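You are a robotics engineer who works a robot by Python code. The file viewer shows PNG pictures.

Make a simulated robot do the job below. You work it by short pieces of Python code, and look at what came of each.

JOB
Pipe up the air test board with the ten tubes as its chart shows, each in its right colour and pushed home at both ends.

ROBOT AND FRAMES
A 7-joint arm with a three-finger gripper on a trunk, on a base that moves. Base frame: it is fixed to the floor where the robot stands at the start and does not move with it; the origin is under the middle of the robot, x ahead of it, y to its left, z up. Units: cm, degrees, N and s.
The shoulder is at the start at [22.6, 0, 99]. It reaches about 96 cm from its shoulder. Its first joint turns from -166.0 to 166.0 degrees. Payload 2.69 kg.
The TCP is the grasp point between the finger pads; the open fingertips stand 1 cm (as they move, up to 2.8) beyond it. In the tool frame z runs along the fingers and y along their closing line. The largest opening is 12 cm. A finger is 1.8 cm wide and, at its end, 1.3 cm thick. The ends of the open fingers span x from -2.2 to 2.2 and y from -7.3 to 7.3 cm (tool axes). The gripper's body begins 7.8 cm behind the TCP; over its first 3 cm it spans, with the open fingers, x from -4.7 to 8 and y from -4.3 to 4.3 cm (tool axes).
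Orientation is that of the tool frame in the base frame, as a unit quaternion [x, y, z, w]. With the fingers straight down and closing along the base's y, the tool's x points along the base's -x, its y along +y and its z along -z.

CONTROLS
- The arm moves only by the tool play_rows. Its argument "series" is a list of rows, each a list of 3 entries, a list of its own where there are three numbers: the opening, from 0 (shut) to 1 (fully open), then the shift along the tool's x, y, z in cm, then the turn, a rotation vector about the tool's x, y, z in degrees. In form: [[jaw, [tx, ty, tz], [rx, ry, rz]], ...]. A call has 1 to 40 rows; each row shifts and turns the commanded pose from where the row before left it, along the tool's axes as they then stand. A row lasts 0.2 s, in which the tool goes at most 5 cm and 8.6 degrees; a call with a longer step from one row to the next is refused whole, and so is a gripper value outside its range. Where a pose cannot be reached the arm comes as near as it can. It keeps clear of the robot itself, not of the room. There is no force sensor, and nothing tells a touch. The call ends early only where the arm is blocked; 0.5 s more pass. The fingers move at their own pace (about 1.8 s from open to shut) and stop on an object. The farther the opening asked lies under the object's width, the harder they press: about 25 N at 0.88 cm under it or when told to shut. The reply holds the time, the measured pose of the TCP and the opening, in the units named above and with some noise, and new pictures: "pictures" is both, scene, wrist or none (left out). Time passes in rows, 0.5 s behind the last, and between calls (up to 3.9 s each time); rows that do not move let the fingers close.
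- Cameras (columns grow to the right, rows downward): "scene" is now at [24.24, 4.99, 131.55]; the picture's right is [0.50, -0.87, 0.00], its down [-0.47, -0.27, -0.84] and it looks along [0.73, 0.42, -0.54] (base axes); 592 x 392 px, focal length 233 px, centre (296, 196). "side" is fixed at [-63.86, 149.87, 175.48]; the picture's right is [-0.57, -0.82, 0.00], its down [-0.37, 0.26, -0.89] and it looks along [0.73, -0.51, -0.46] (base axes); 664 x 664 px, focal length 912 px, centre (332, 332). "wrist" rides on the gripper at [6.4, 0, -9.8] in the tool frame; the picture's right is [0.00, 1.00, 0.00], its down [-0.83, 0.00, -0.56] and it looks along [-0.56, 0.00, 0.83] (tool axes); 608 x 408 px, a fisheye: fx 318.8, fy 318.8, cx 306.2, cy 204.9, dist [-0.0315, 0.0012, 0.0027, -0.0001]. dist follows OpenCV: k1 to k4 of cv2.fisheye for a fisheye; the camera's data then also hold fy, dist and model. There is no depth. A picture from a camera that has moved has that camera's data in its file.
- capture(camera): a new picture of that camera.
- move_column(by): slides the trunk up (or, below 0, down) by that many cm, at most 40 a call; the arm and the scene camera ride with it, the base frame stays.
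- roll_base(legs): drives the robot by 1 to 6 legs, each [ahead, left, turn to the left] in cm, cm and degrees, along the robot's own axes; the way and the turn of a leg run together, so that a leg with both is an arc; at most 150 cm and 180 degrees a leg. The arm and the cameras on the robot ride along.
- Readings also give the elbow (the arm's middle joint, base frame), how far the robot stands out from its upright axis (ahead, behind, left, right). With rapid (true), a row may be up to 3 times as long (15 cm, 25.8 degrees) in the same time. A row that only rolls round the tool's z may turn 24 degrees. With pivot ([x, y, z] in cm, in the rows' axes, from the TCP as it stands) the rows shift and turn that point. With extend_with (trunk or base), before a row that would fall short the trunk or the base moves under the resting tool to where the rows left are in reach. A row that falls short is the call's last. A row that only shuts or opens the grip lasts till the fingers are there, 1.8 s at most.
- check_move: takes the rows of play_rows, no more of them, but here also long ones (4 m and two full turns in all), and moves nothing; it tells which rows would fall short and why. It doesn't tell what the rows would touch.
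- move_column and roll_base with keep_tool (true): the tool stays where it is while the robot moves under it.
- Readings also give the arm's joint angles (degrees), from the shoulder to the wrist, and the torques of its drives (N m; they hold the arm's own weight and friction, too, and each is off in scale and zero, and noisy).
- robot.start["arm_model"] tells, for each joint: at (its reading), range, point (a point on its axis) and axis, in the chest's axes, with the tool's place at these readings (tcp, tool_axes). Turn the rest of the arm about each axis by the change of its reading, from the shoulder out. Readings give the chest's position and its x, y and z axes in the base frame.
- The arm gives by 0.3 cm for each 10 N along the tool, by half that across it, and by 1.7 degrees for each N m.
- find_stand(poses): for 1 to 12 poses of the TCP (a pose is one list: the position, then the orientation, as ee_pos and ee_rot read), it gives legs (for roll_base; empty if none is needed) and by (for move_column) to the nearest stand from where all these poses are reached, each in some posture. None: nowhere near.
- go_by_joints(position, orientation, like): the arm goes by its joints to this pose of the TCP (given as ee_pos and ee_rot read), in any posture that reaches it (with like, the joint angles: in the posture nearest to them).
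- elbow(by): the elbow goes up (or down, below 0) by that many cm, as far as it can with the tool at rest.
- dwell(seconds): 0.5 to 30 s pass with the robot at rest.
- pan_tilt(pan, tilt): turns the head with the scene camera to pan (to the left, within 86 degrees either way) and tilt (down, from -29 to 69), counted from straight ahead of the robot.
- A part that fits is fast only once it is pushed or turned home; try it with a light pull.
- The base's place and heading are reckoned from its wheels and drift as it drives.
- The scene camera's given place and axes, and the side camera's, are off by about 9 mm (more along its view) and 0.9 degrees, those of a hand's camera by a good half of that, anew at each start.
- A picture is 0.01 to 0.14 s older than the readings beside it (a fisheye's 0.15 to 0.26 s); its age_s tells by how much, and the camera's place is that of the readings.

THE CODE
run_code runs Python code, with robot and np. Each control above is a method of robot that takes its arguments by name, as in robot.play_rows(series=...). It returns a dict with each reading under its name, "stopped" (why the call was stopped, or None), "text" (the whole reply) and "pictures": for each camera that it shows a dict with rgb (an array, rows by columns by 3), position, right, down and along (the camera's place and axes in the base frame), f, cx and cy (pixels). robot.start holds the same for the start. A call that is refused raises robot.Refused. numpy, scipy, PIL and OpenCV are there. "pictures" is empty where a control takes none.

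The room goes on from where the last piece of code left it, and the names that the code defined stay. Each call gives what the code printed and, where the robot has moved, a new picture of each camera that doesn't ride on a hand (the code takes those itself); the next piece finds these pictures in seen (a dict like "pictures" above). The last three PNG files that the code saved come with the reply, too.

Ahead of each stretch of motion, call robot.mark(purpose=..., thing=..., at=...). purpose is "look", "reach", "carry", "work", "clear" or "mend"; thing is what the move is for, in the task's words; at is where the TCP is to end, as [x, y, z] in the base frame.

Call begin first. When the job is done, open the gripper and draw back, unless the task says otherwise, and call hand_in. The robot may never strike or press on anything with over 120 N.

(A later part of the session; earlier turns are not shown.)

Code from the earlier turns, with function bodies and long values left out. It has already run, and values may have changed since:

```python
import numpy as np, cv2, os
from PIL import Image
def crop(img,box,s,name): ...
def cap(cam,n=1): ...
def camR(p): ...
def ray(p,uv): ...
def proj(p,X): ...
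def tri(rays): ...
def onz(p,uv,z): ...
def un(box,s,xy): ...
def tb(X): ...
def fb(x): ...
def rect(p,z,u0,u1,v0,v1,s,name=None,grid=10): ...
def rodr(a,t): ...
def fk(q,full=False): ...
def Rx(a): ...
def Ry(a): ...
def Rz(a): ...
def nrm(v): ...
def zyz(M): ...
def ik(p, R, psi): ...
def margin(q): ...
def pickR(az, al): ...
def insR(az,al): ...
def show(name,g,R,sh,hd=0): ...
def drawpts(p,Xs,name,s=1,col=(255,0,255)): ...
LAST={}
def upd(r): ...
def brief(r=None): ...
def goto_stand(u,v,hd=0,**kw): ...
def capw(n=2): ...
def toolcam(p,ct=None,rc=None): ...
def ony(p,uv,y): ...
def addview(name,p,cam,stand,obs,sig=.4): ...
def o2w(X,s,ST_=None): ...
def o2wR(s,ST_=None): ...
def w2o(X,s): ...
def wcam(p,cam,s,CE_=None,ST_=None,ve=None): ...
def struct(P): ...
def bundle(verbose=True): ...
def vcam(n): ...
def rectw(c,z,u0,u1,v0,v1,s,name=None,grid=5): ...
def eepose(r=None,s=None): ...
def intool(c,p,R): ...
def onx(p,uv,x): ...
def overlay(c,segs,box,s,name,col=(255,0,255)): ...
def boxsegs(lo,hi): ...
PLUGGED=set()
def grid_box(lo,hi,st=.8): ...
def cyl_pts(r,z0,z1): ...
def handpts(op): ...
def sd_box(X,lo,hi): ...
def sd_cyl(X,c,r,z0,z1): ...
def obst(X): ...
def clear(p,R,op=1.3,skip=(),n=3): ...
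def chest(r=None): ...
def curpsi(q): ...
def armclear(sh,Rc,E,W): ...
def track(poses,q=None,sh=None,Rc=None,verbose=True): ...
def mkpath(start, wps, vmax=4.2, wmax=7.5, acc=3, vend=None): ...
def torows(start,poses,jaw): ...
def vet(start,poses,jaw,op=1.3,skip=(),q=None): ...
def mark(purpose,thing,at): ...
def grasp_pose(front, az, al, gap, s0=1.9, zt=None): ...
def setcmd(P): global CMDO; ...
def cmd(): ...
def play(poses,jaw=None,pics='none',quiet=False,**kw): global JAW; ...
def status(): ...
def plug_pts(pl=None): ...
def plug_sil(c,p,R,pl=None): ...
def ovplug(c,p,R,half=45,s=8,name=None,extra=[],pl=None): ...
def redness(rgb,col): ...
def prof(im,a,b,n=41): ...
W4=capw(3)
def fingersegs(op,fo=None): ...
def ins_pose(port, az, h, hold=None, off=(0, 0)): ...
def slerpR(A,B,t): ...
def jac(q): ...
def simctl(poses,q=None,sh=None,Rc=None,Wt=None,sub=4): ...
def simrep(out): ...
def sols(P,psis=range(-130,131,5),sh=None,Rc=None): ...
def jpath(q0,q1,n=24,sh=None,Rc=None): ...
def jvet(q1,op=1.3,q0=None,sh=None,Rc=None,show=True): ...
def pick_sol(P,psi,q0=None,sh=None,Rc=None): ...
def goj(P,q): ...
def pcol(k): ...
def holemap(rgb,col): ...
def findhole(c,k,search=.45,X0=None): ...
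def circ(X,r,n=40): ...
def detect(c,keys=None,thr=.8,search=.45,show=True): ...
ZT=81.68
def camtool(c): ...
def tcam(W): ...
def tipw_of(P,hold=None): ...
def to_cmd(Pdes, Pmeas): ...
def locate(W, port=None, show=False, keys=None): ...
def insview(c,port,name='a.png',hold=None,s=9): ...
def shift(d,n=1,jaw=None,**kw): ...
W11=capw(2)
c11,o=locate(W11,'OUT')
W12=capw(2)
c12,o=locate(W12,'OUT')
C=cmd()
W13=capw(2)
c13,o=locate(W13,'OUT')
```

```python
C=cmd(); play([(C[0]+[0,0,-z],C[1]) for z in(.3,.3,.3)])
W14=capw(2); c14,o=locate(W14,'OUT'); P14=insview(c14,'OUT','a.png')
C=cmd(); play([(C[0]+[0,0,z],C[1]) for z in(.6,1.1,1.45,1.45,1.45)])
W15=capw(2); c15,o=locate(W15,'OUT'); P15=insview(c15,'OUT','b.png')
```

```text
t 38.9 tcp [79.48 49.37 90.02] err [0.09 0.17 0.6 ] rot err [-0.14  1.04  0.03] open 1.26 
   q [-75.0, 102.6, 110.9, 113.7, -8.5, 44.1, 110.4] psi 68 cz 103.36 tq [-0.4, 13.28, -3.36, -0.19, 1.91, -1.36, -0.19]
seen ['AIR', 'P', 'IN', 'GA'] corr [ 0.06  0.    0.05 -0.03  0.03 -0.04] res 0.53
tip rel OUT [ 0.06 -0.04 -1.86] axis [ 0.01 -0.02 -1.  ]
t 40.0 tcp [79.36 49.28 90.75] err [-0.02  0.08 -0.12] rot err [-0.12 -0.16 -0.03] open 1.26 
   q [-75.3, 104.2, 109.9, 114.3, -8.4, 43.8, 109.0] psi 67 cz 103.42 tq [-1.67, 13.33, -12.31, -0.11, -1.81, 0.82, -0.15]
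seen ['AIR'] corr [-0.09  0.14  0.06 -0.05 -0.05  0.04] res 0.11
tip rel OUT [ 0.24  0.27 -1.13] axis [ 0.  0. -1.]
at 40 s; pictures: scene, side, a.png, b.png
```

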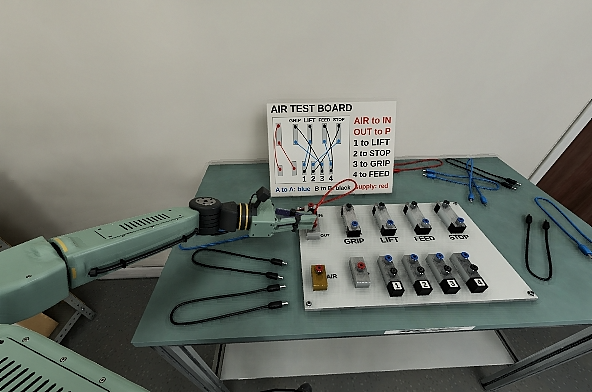

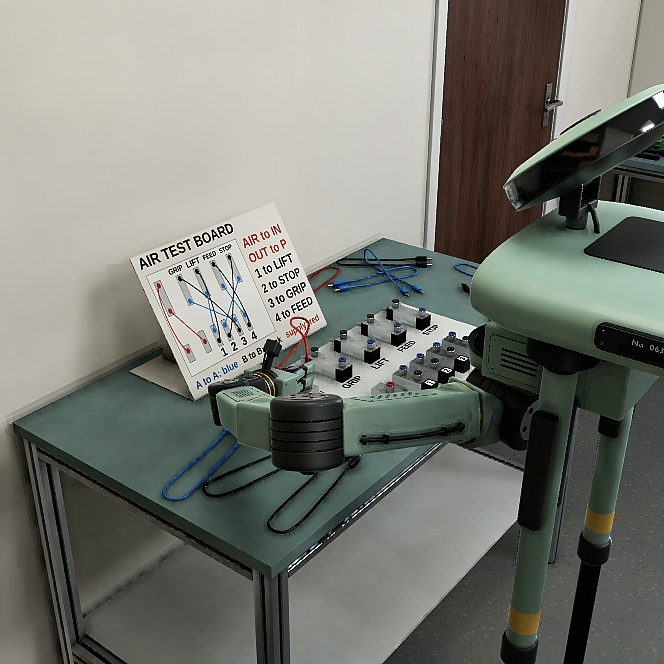

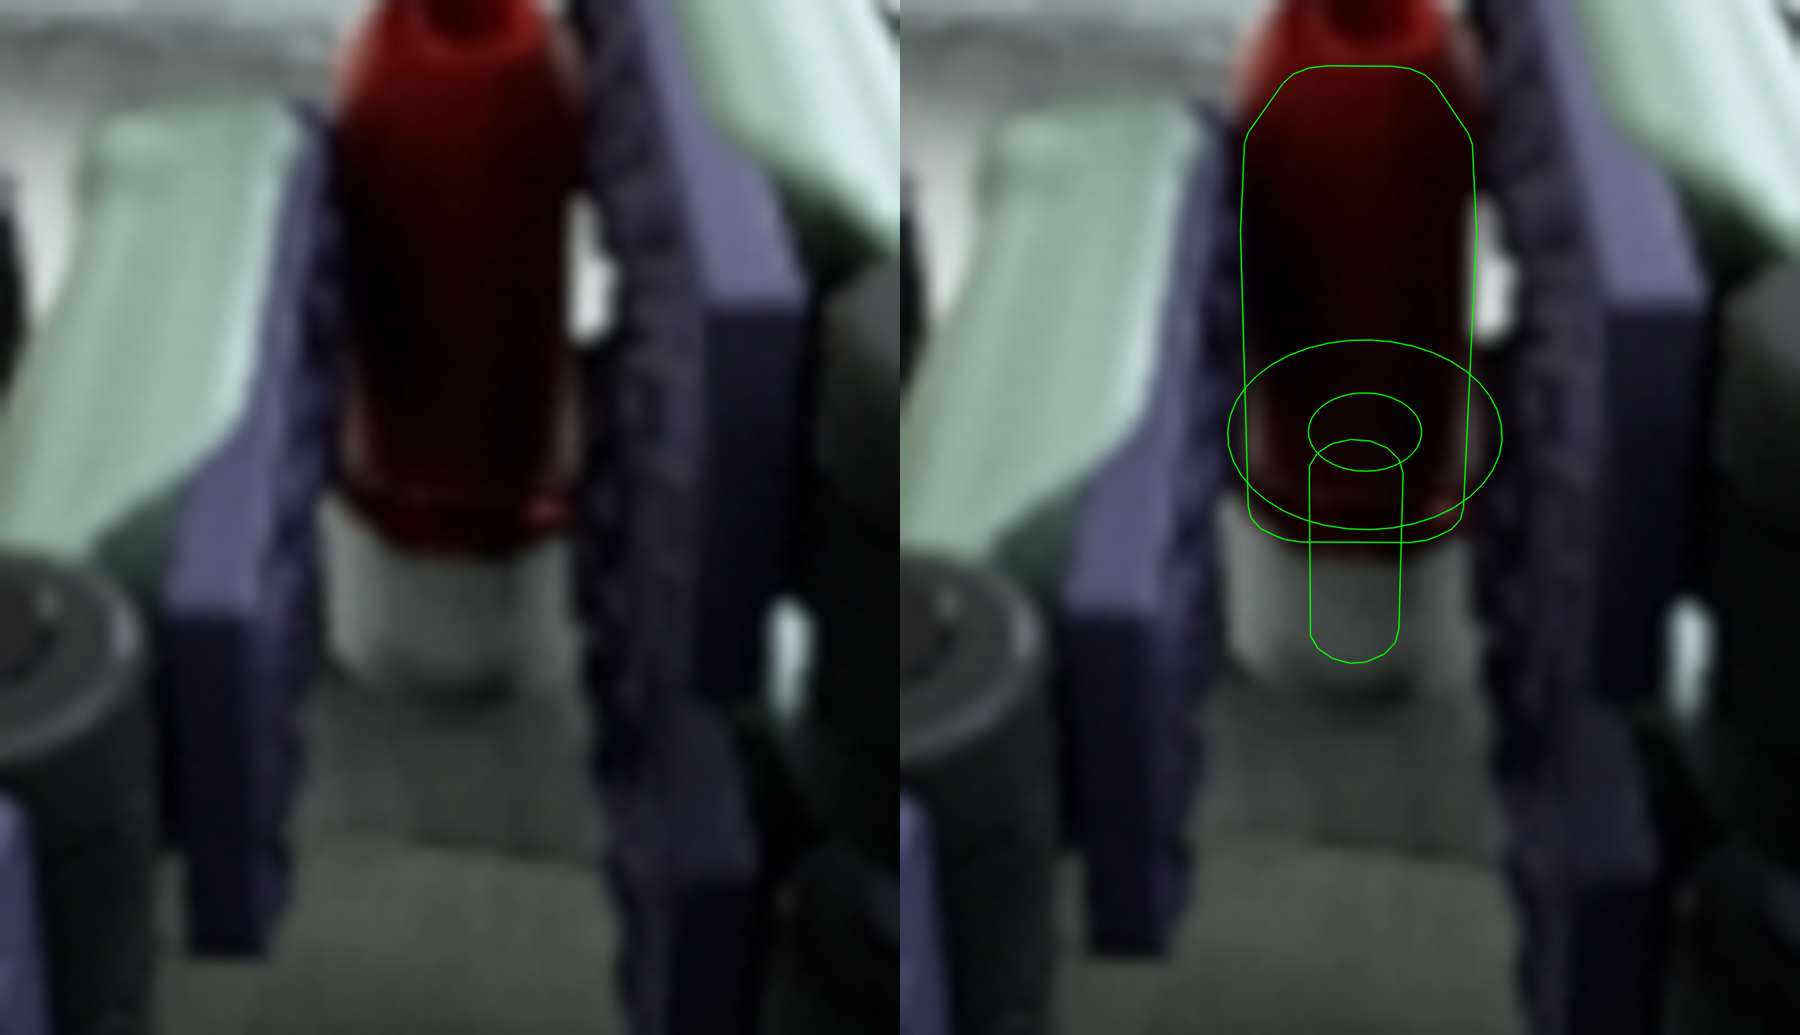

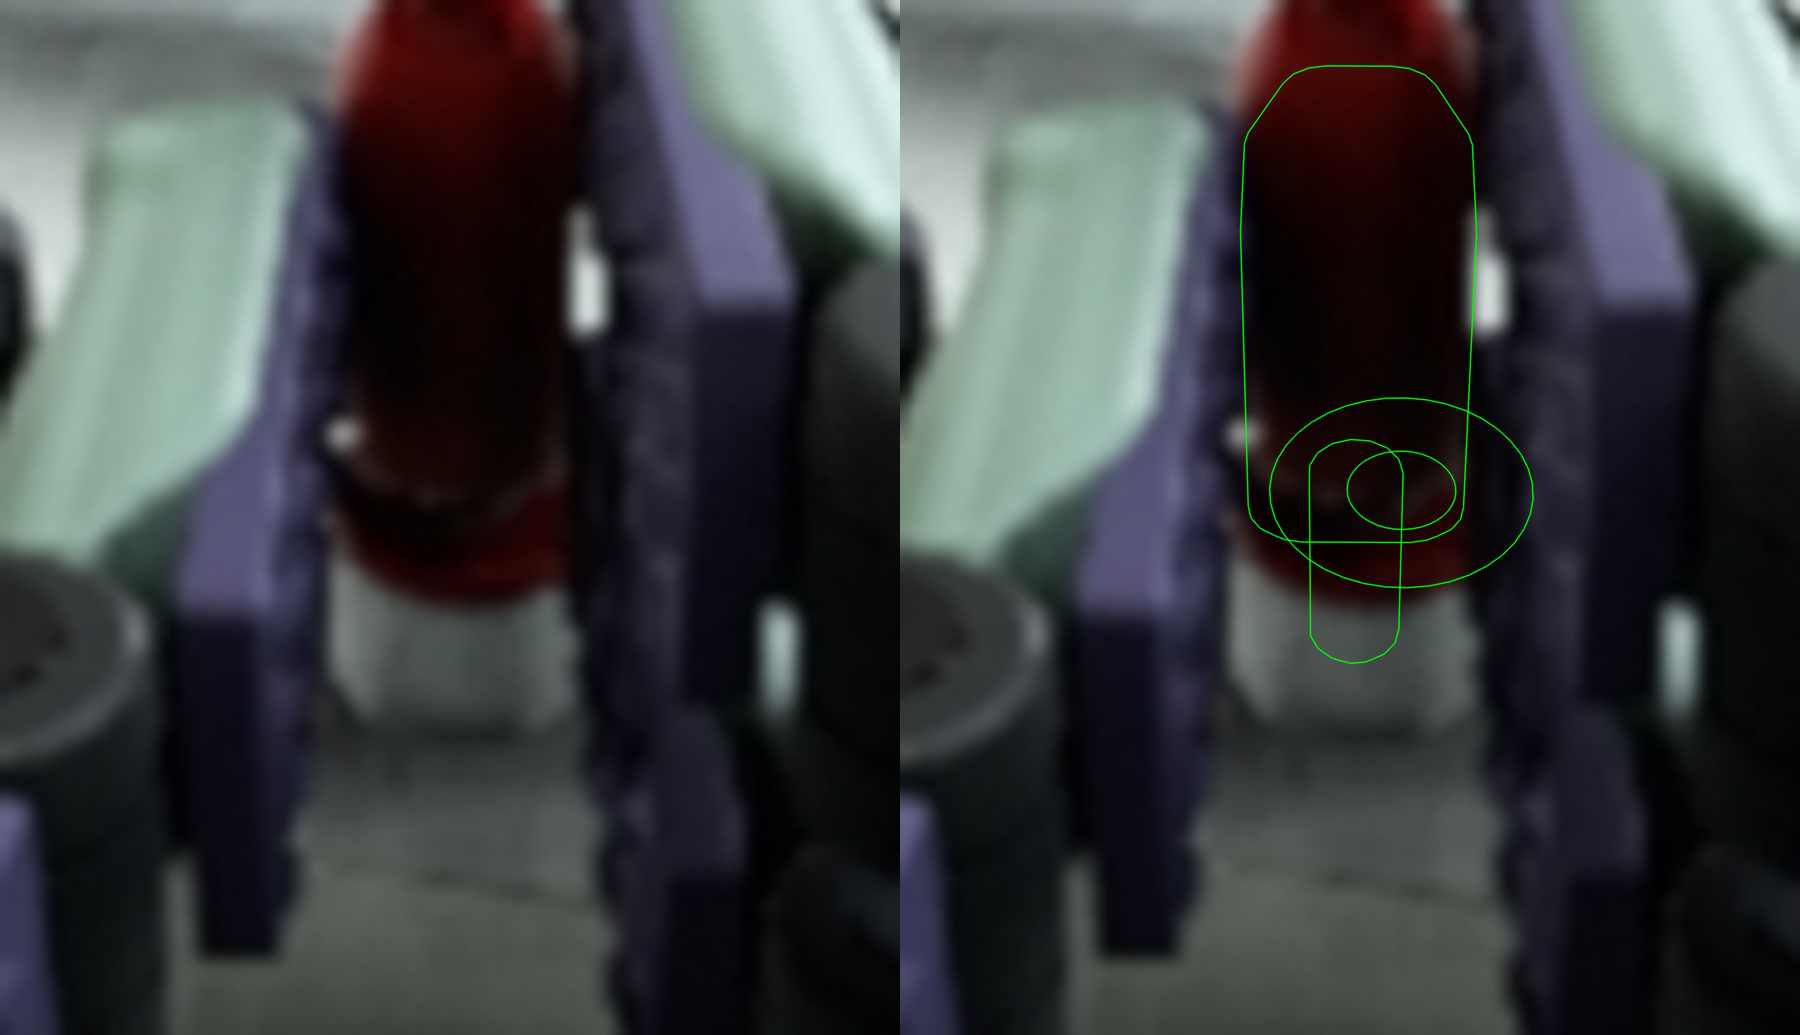

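```python
mark('mend','red tube, first end into OUT',ins_pose('OUT',-80,-1.5)[0])
def strip(Ws,name='a.png',box=(280,125,340,235),s=6):
    Image.fromarray(np.hstack([np.clip(255*(np.array(Image.fromarray(W['rgb']).crop(box).resize(((box[2]-box[0])*s,(box[3]-box[1])*s),Image.BICUBIC))/255.)**.65,0,255).astype(np.uint8) for W in Ws])).save(name)
C=cmd(); play([(C[0]+[0,0,-z],C[1]) for z in(.5,.9,1.2,1.35,1.35,1.35)])
W16=capw(2)
C=cmd(); play([(C[0]+[0,0,z],C[1]) for z in(.3,.55,.55)])
W17=capw(2)
C=cmd(); play([C,C,C],.17)
W18=capw(2)
strip([W13,W15,W16,W17,W18])
```

```text
t 41.3 tcp [79.35 49.25 90.08] err [-0.03  0.05  0.56] rot err [-0.    0.85  0.18] open 1.26 
   q [-75.2, 102.3, 110.5, 113.8, -7.8, 43.9, 109.9] psi 68 cz 103.43 tq [-0.19, 12.81, -4.66, 0.05, 1.23, -0.66, -0.19]
t 42.0 tcp [79.36 49.22 90.12] err [-0.02  0.02  0.05] rot err [-0.    0.09  0.01] open 1.26 
   q [-75.2, 103.0, 110.4, 114.1, -7.6, 43.6, 109.3] psi 68 cz 103.43 tq [0.31, 12.97, -9.47, 0.71, -0.79, 0.21, -0.3]
t 43.0 tcp [79.37 49.22 90.03] err [-0.01  0.02 -0.04] rot err [-0.    0.09  0.01] open 2.04 
   q [-75.2, 102.9, 110.4, 114.1, -7.5, 43.6, 109.3] psi 68 cz 103.44 tq [-0.39, 14.12, -11.01, 0.58, -1.07, 0.59, -0.19]
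at 43 s; pictures: scene, side, a.png
```

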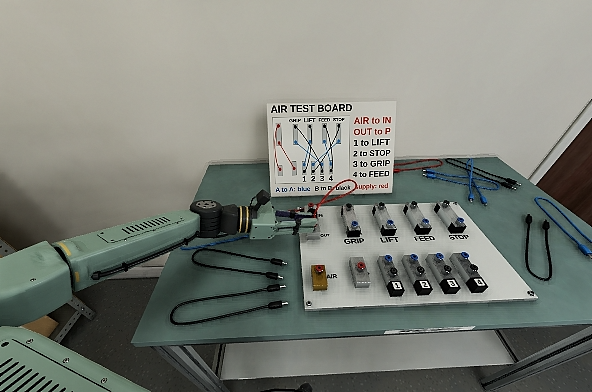

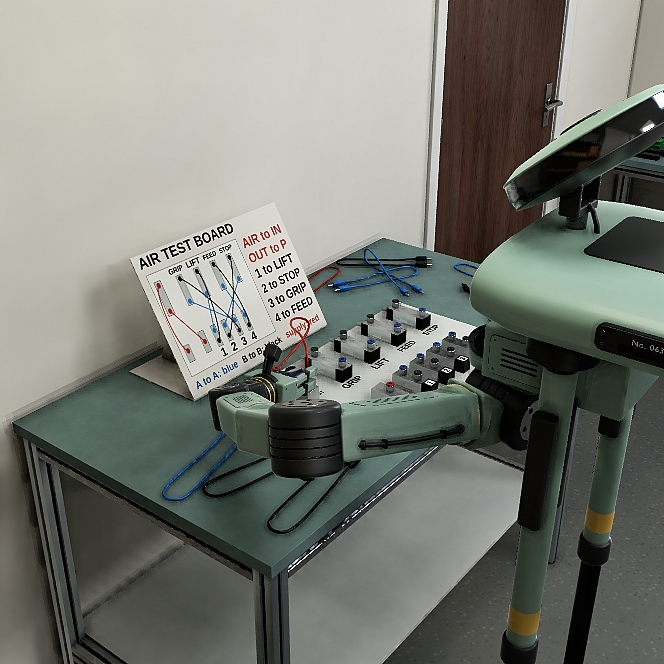

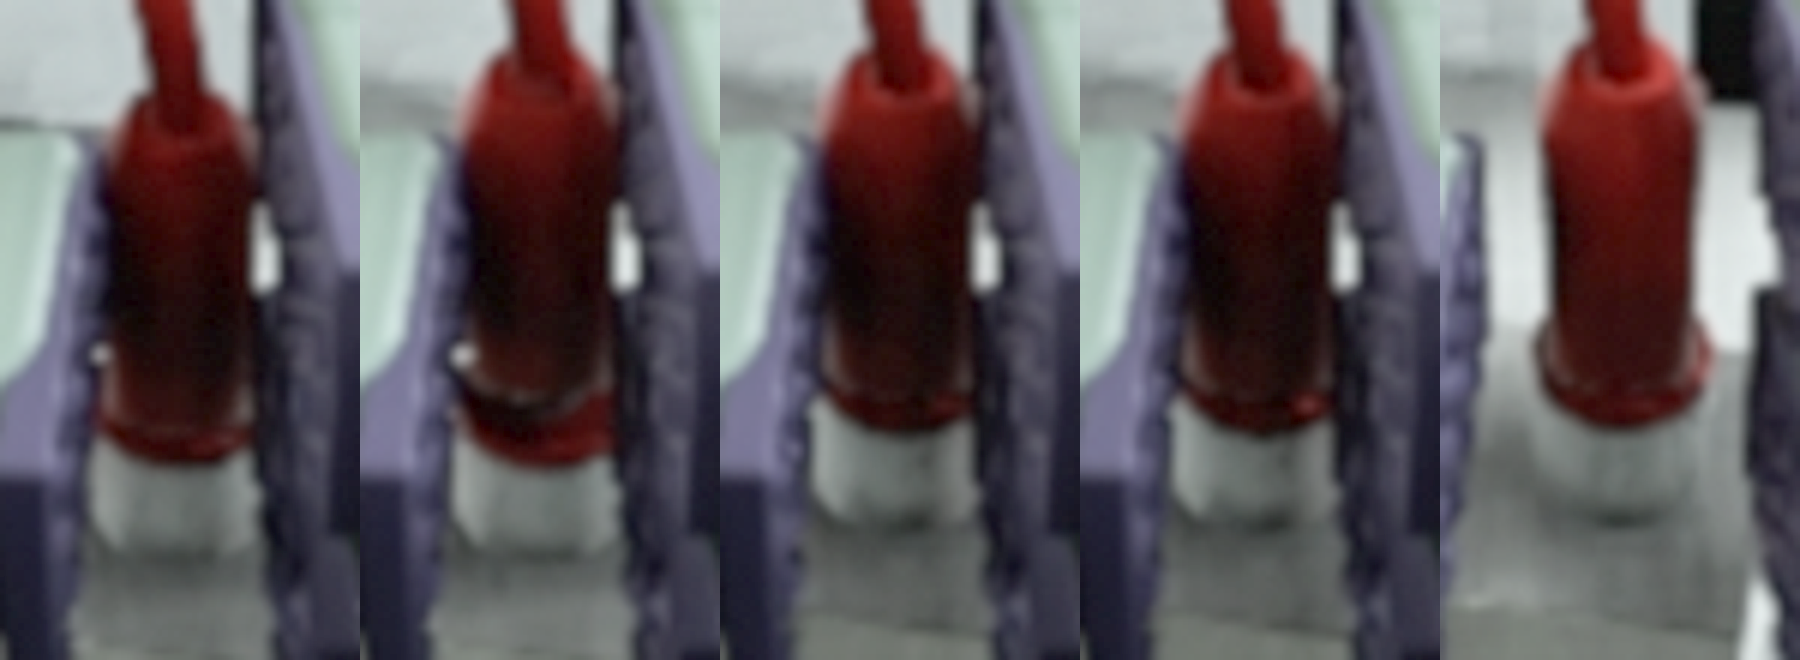

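```python
def force(r=None,base=None):
    # vertical force on the tip from the drive torques, against a baseline reading
    r=r or LAST; J,p,R=jac(np.array(r['joint angles'])); p2=p+R@[-1.5,0,3.6]; _,_,pts,ax=fk(np.array(r['joint angles']),True)
    Jv=np.cross(ax,p2-pts).T/100; dt=np.array(r['joint torques'])-base; w=1/np.array([.6,.7,.5,.5,.15,.2,.1])
    return np.linalg.lstsq(-(Jv.T*w[:,None]),dt*w,rcond=None)[0]
TQ0=np.array([-.7,13.6,-10.9,.2,-1.1,.55,-.18])
C=cmd(); hd=nrm(C[1][:,2]*[1,1,0])
play([(C[0]+[0,0,.3]+hd*.2,C[1]),(C[0]+[0,0,.55]+hd*.55,C[1])]+[(C[0]+[0,0,.55]+hd*.55,C[1])],.17,quiet=True)
C=cmd(); play([C,C],0.); print('F',force(base=TQ0)); Ws=[capw(2)]
play([(C[0]+[0,0,-z],C[1]) for z in(.4,.8,.8,.8)]); print('F',force(base=TQ0)); Ws.append(capw(2))
play([(C[0]+[0,0,z],C[1]) for z in(-.3,.15,.15,.15)]); print('F',force(base=TQ0)); Ws.append(capw(2))
play([(C[0]+[0,0,z],C[1]) for z in(.3,.3,.3)]); print('F',force(base=TQ0)); Ws.append(capw(2))
strip(Ws,s=7)
```

```text
t 45.0 tcp [79.47 48.61 90.74] err [-0.01 -0.05  0.12] rot err [-0.    0.09  0.01] open 1.32 
   q [-74.7, 103.9, 110.3, 114.6, -8.9, 43.0, 109.7] psi 67 cz 103.49 tq [-0.73, 13.33, -10.6, 0.36, -1.01, 0.62, -0.16]
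F [ 0.41 -0.04  0.45]
t 45.9 tcp [79.46 48.61 90.52] err [-0.02 -0.05  0.7 ] rot err [0.04 1.15 0.16] open 1.32 
   q [-74.8, 102.6, 110.3, 114.3, -8.8, 43.2, 110.3] psi 68 cz 103.51 tq [-0.63, 12.62, -1.4, 0.67, 2.42, -0.89, -0.3]
F [ 1.72  0.22 20.61]
t 46.8 tcp [79.49 48.56 90.57] err [ 0.01 -0.1  -0.2 ] rot err [-0.02  0.18 -0.12] open 1.32 
   q [-74.8, 103.7, 110.1, 114.6, -8.5, 43.0, 109.3] psi 67 cz 103.44 tq [-1.63, 13.91, -11.79, -0.2, -1.41, 0.55, -0.12]
F [-0.2  -1.56 -2.27]
t 47.5 tcp [79.47 48.64 90.51] err [-0.01 -0.02 -0.41] rot err [-0.01 -0.04 -0.07] open 1.32 
   q [-74.8, 103.9, 110.1, 114.6, -8.5, 42.9, 109.1] psi 67 cz 103.46 tq [-1.85, 14.22, -12.91, -0.6, -1.88, 0.78, -0.15]
F [-0.16 -2.42 -5.27]
at 48 s; pictures: scene, side, a.png
```

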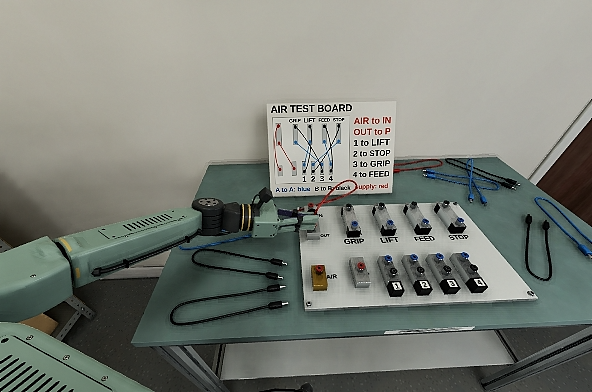

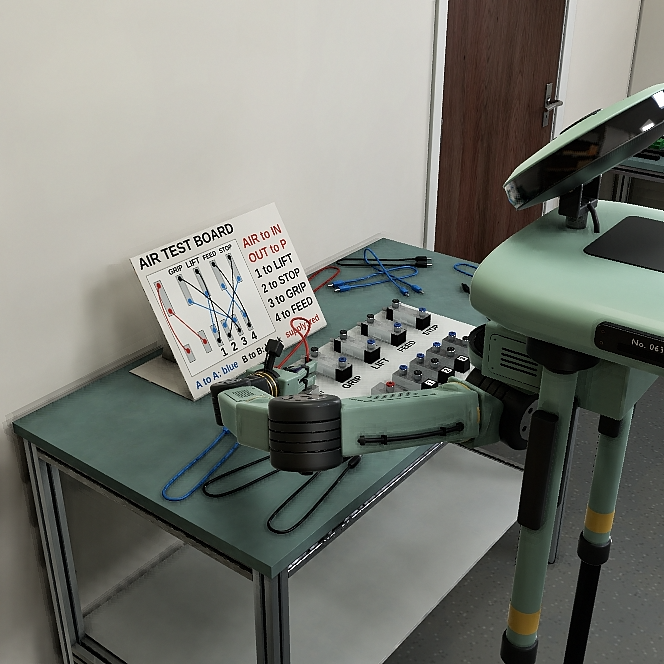

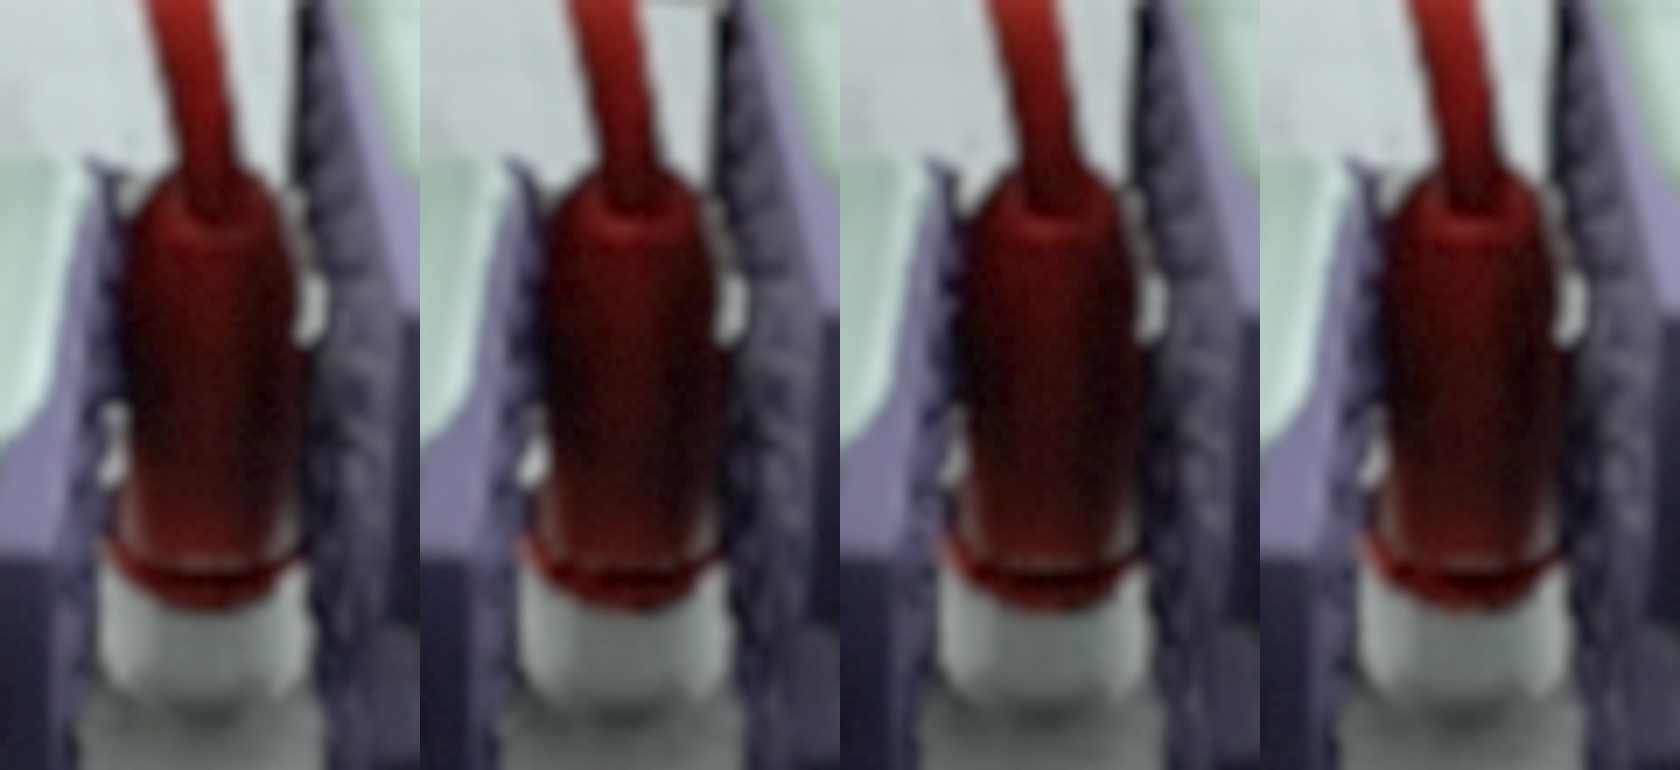

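```python
mark('work','red tube, first end: light pull',cmd()[0])
play([(C[0]+[0,0,z],C[1]) for z in(.48,.48,.48)]); print('F',force(base=TQ0)); Ws.append(capw(2))
strip(Ws[-3:],s=7)
```

```text
t 48.2 tcp [79.46 48.63 90.54] err [-0.01 -0.03 -0.56] rot err [-0.24 -0.41 -0.07] open 1.32 
   q [-74.8, 104.2, 110.0, 114.7, -8.4, 42.8, 108.9] psi 67 cz 103.45 tq [-1.67, 13.68, -14.56, -0.59, -2.62, 1.1, -0.21]
F [-0.37 -1.91 -9.23]
at 48 s; pictures: scene, side, a.png
```

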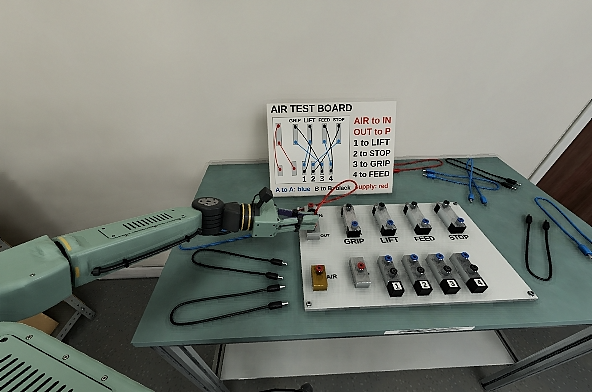

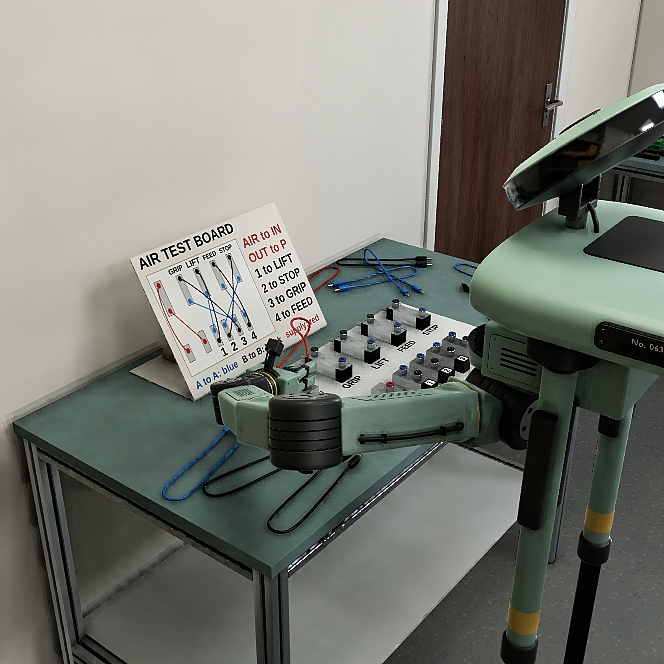

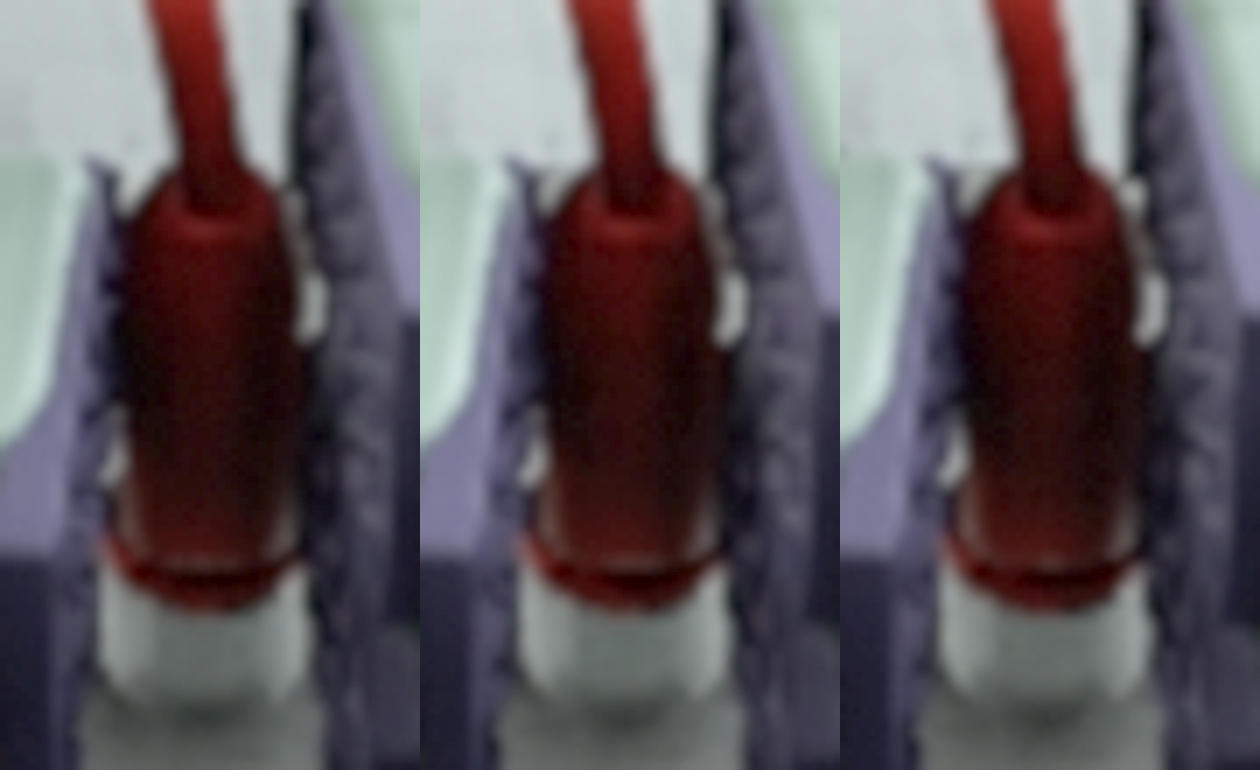

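```python
W19=capw(2); c19,o=locate(W19); S19=cap('scene',3); D19=cap('side',3)
crop(W19['rgb'],(0,0,608,408),2.5,'a.png'); crop(S19['rgb'],(240,150,400,260),9,'b.png')
rectw(c19,ZT+.62,82,102,42,66,40,'c.png',grid=2);
```

```text
seen ['AIR', 'P', 'IN', 'GA'] corr [-0.08  0.    0.13 -0.05 -0.05 -0.03] res 0.64
at 48 s; pictures: a.png, b.png, c.png
```

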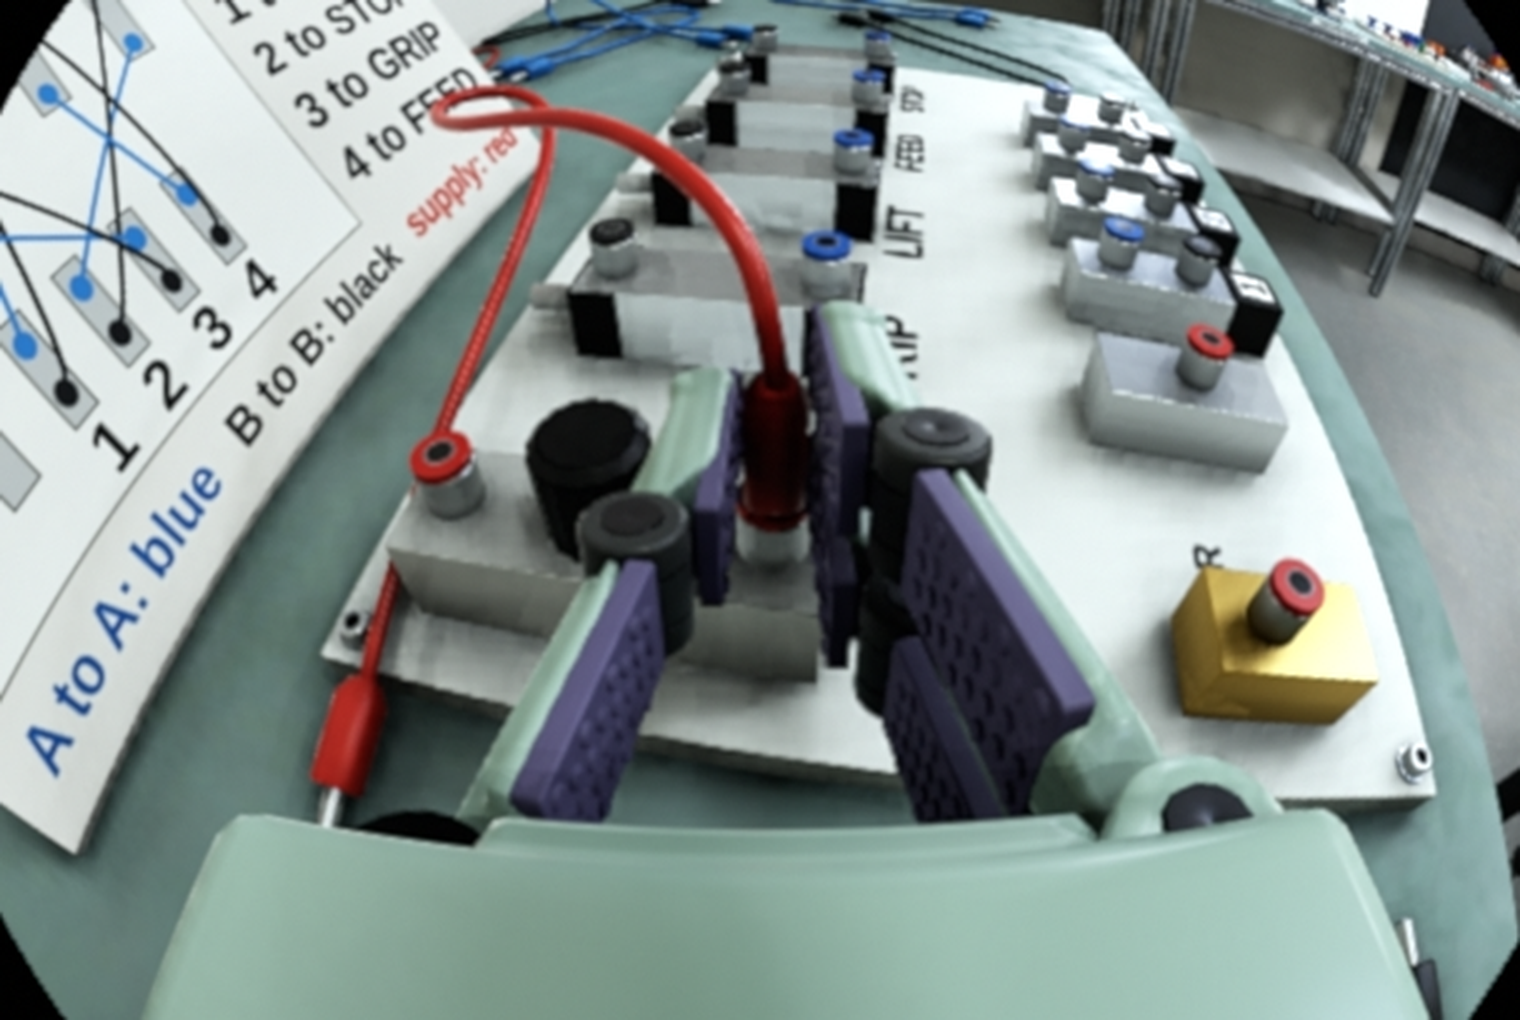

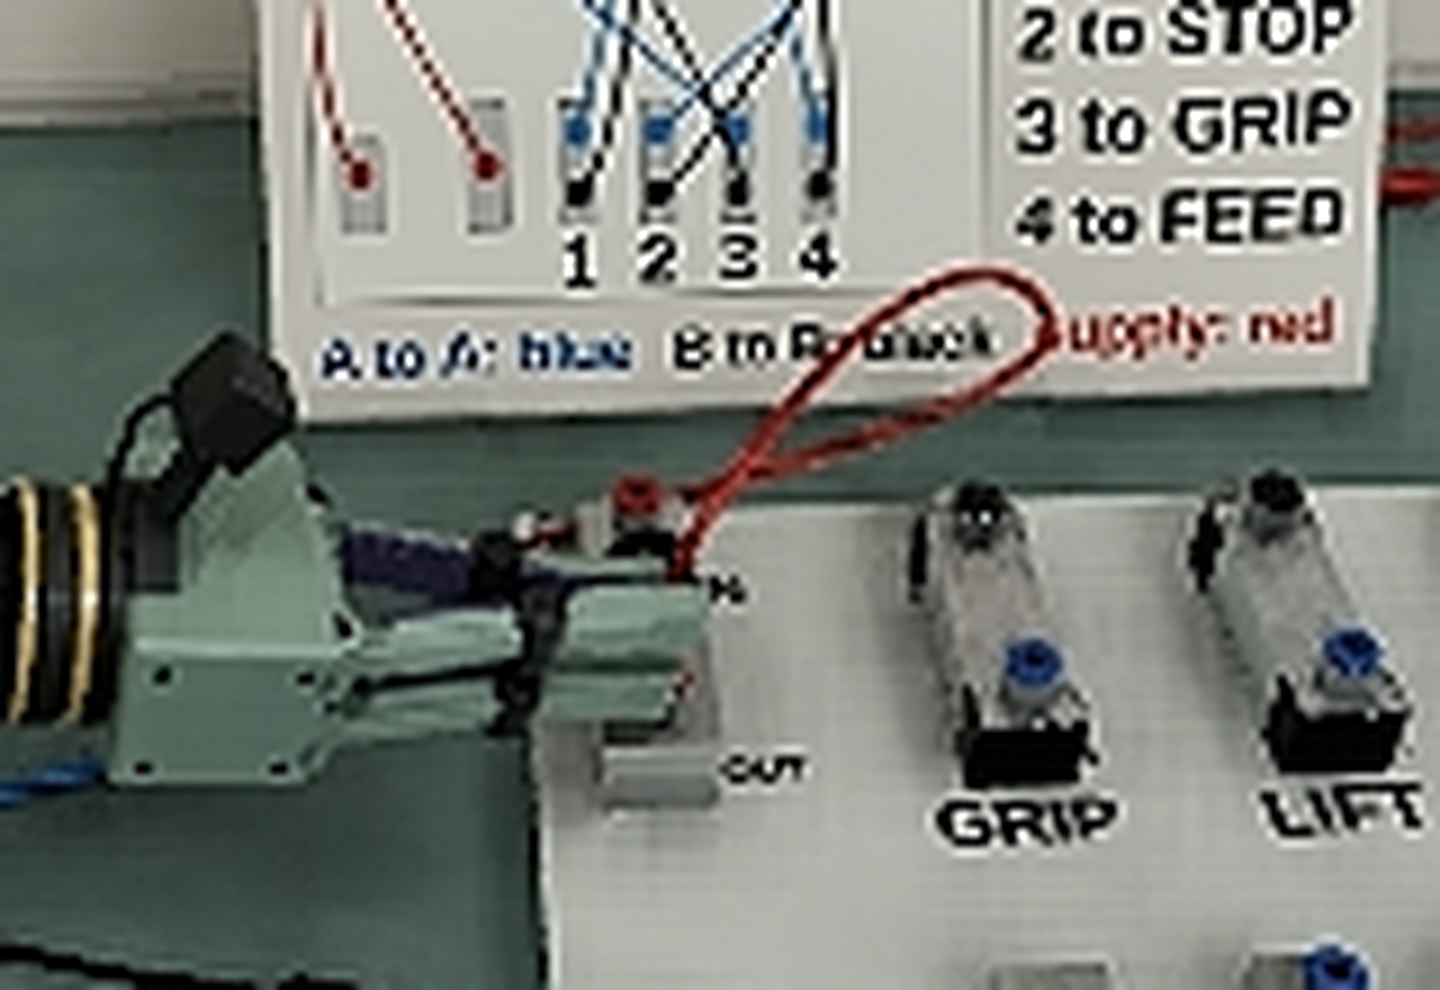

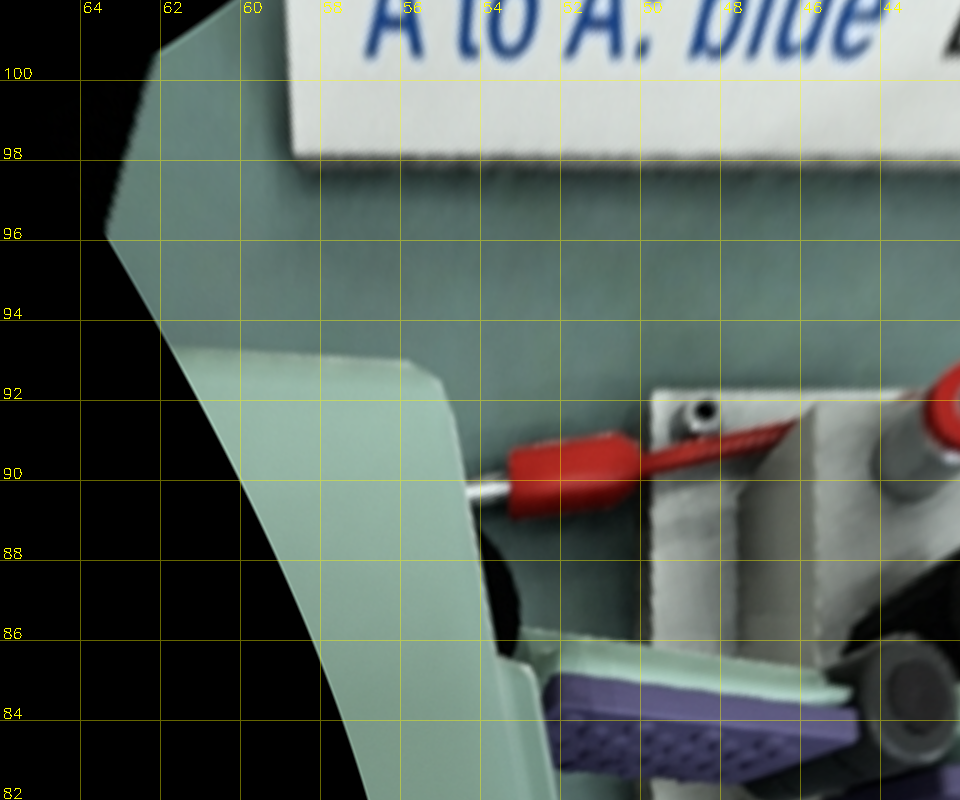

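```python
PLUGGED.add('OUT')
# finger frame again, in the camera-based tool frame: from the touch on the table
p4,R4=camtool(wcam(W4,'wrist',1)); print('touch: tool',p4,'corner z for FO z 3.3:',(p4+R4@[2.2,1.8,3.3])[2],ZT)
FO=np.array([-.05,.04,3.35]); TIPZ=3.35
def hold_rows(poses,n=2): return poses+[poses[-1]]*n
C=cmd(); hd=nrm(C[1][:,2]*[1,1,0])
Fe=np.array([89.8,53.2,ZT+.62]); g=grasp_pose(Fe,97,8,6.5,1.5)
C0=(C[0]-[0,0,.45],C[1])
wps=[(C0[0]-hd*3+[0,0,1.2],C[1]),(np.array([84,55.5,96]),slerpR(C[1],g[1],.35)),(np.array([88.5,53,96]),slerpR(C[1],g[1],.85)),g]
path=[C0,C0]+mkpath(C0,wps); jaw=[.2,.2,.2,.2]+[.25]*(len(path)-2)
path=hold_rows(path)
print([ (i,clear(p,R,2.4 if i<4 else 3)[0]) for i,(p,R) in enumerate(path)][::2]); simrep(simctl(path)); print(robot.check_move(series=torows(C,path,jaw))['text'])
```

```text
touch: tool [95.07 66.15 85.2 ] corner z for FO z 3.3: 81.46313099398117 81.68
[(0, (0.31, 'single', 'knob')), (2, (0.49, 'pair', 'OUTplug')), (4, (3.97, 'pair', 'OUTplug')), (6, (6.03, 'pair', 'OUTplug')), (8, (6.65, 'pair', 'OUTplug')), (10, (6.3, 'pair', 'knob')), (12, (5.47, 'pair', 'knob')), (14, (3.86, 'pair', 'knob')), (16, (2.42, 'pair', 'IN')), (18, (2.42, 'pair', 'IN'))]
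  end q [-34. 123. 109.  86.  60.  82.  41.] psi 54 min margin 0.0 max step 10 arm (11.1, 'table') err 0.01
every row is in reach
at 48 s; pictures: scene, side
```

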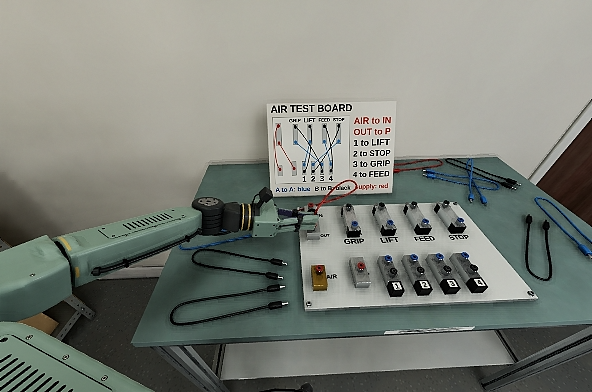

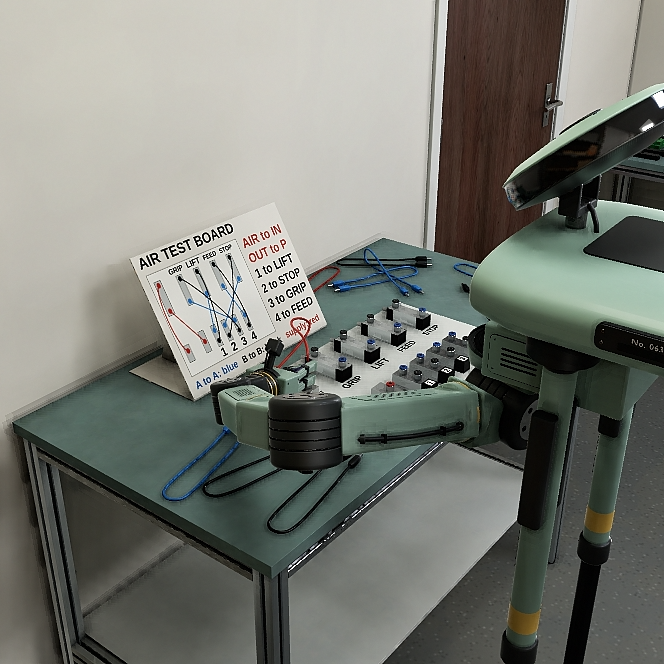

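```python
FO=np.array([-.05,.04,3.27]); TIPZ=3.27
mark('clear','red tube, first end',wps[0][0])
n=5
play(path[:n],jaw[:n],quiet=True) if False else None
mark('reach','red tube, second end',g[0]-[0,0,6])
play(path,jaw)
W20=capw(3); S20=cap('scene',3); D20=cap('side',3); c20,o=locate(W20,show=True)
crop(W20['rgb'],(0,0,608,408),2.5,'a.png'); crop(D20['rgb'],(180,270,380,440),7,'b.png'); crop(S20['rgb'],(240,140,400,260),9,'c.png')
```

```text
t 53.8 tcp [89.97 51.16 91.89] err [-0.11 -0.04  0.09] rot err [ 0.1   0.05 -0.11] open 2.99 
   q [-37.1, 107.9, 91.8, 86.3, 76.7, 95.8, 35.4] psi 76 cz 103.49 tq [-0.06, 19.12, -10.41, -1.77, 0.21, 0.22, -0.19]
  IN ncc 0.92 amp 124 d [-0.04  0.3 ] el 73 
seen ['IN'] corr [ 0.02 -0.26 -0.1   0.07  0.01 -0.01] res 0.14
at 54 s; pictures: scene, side, a.png, b.png, c.png
```

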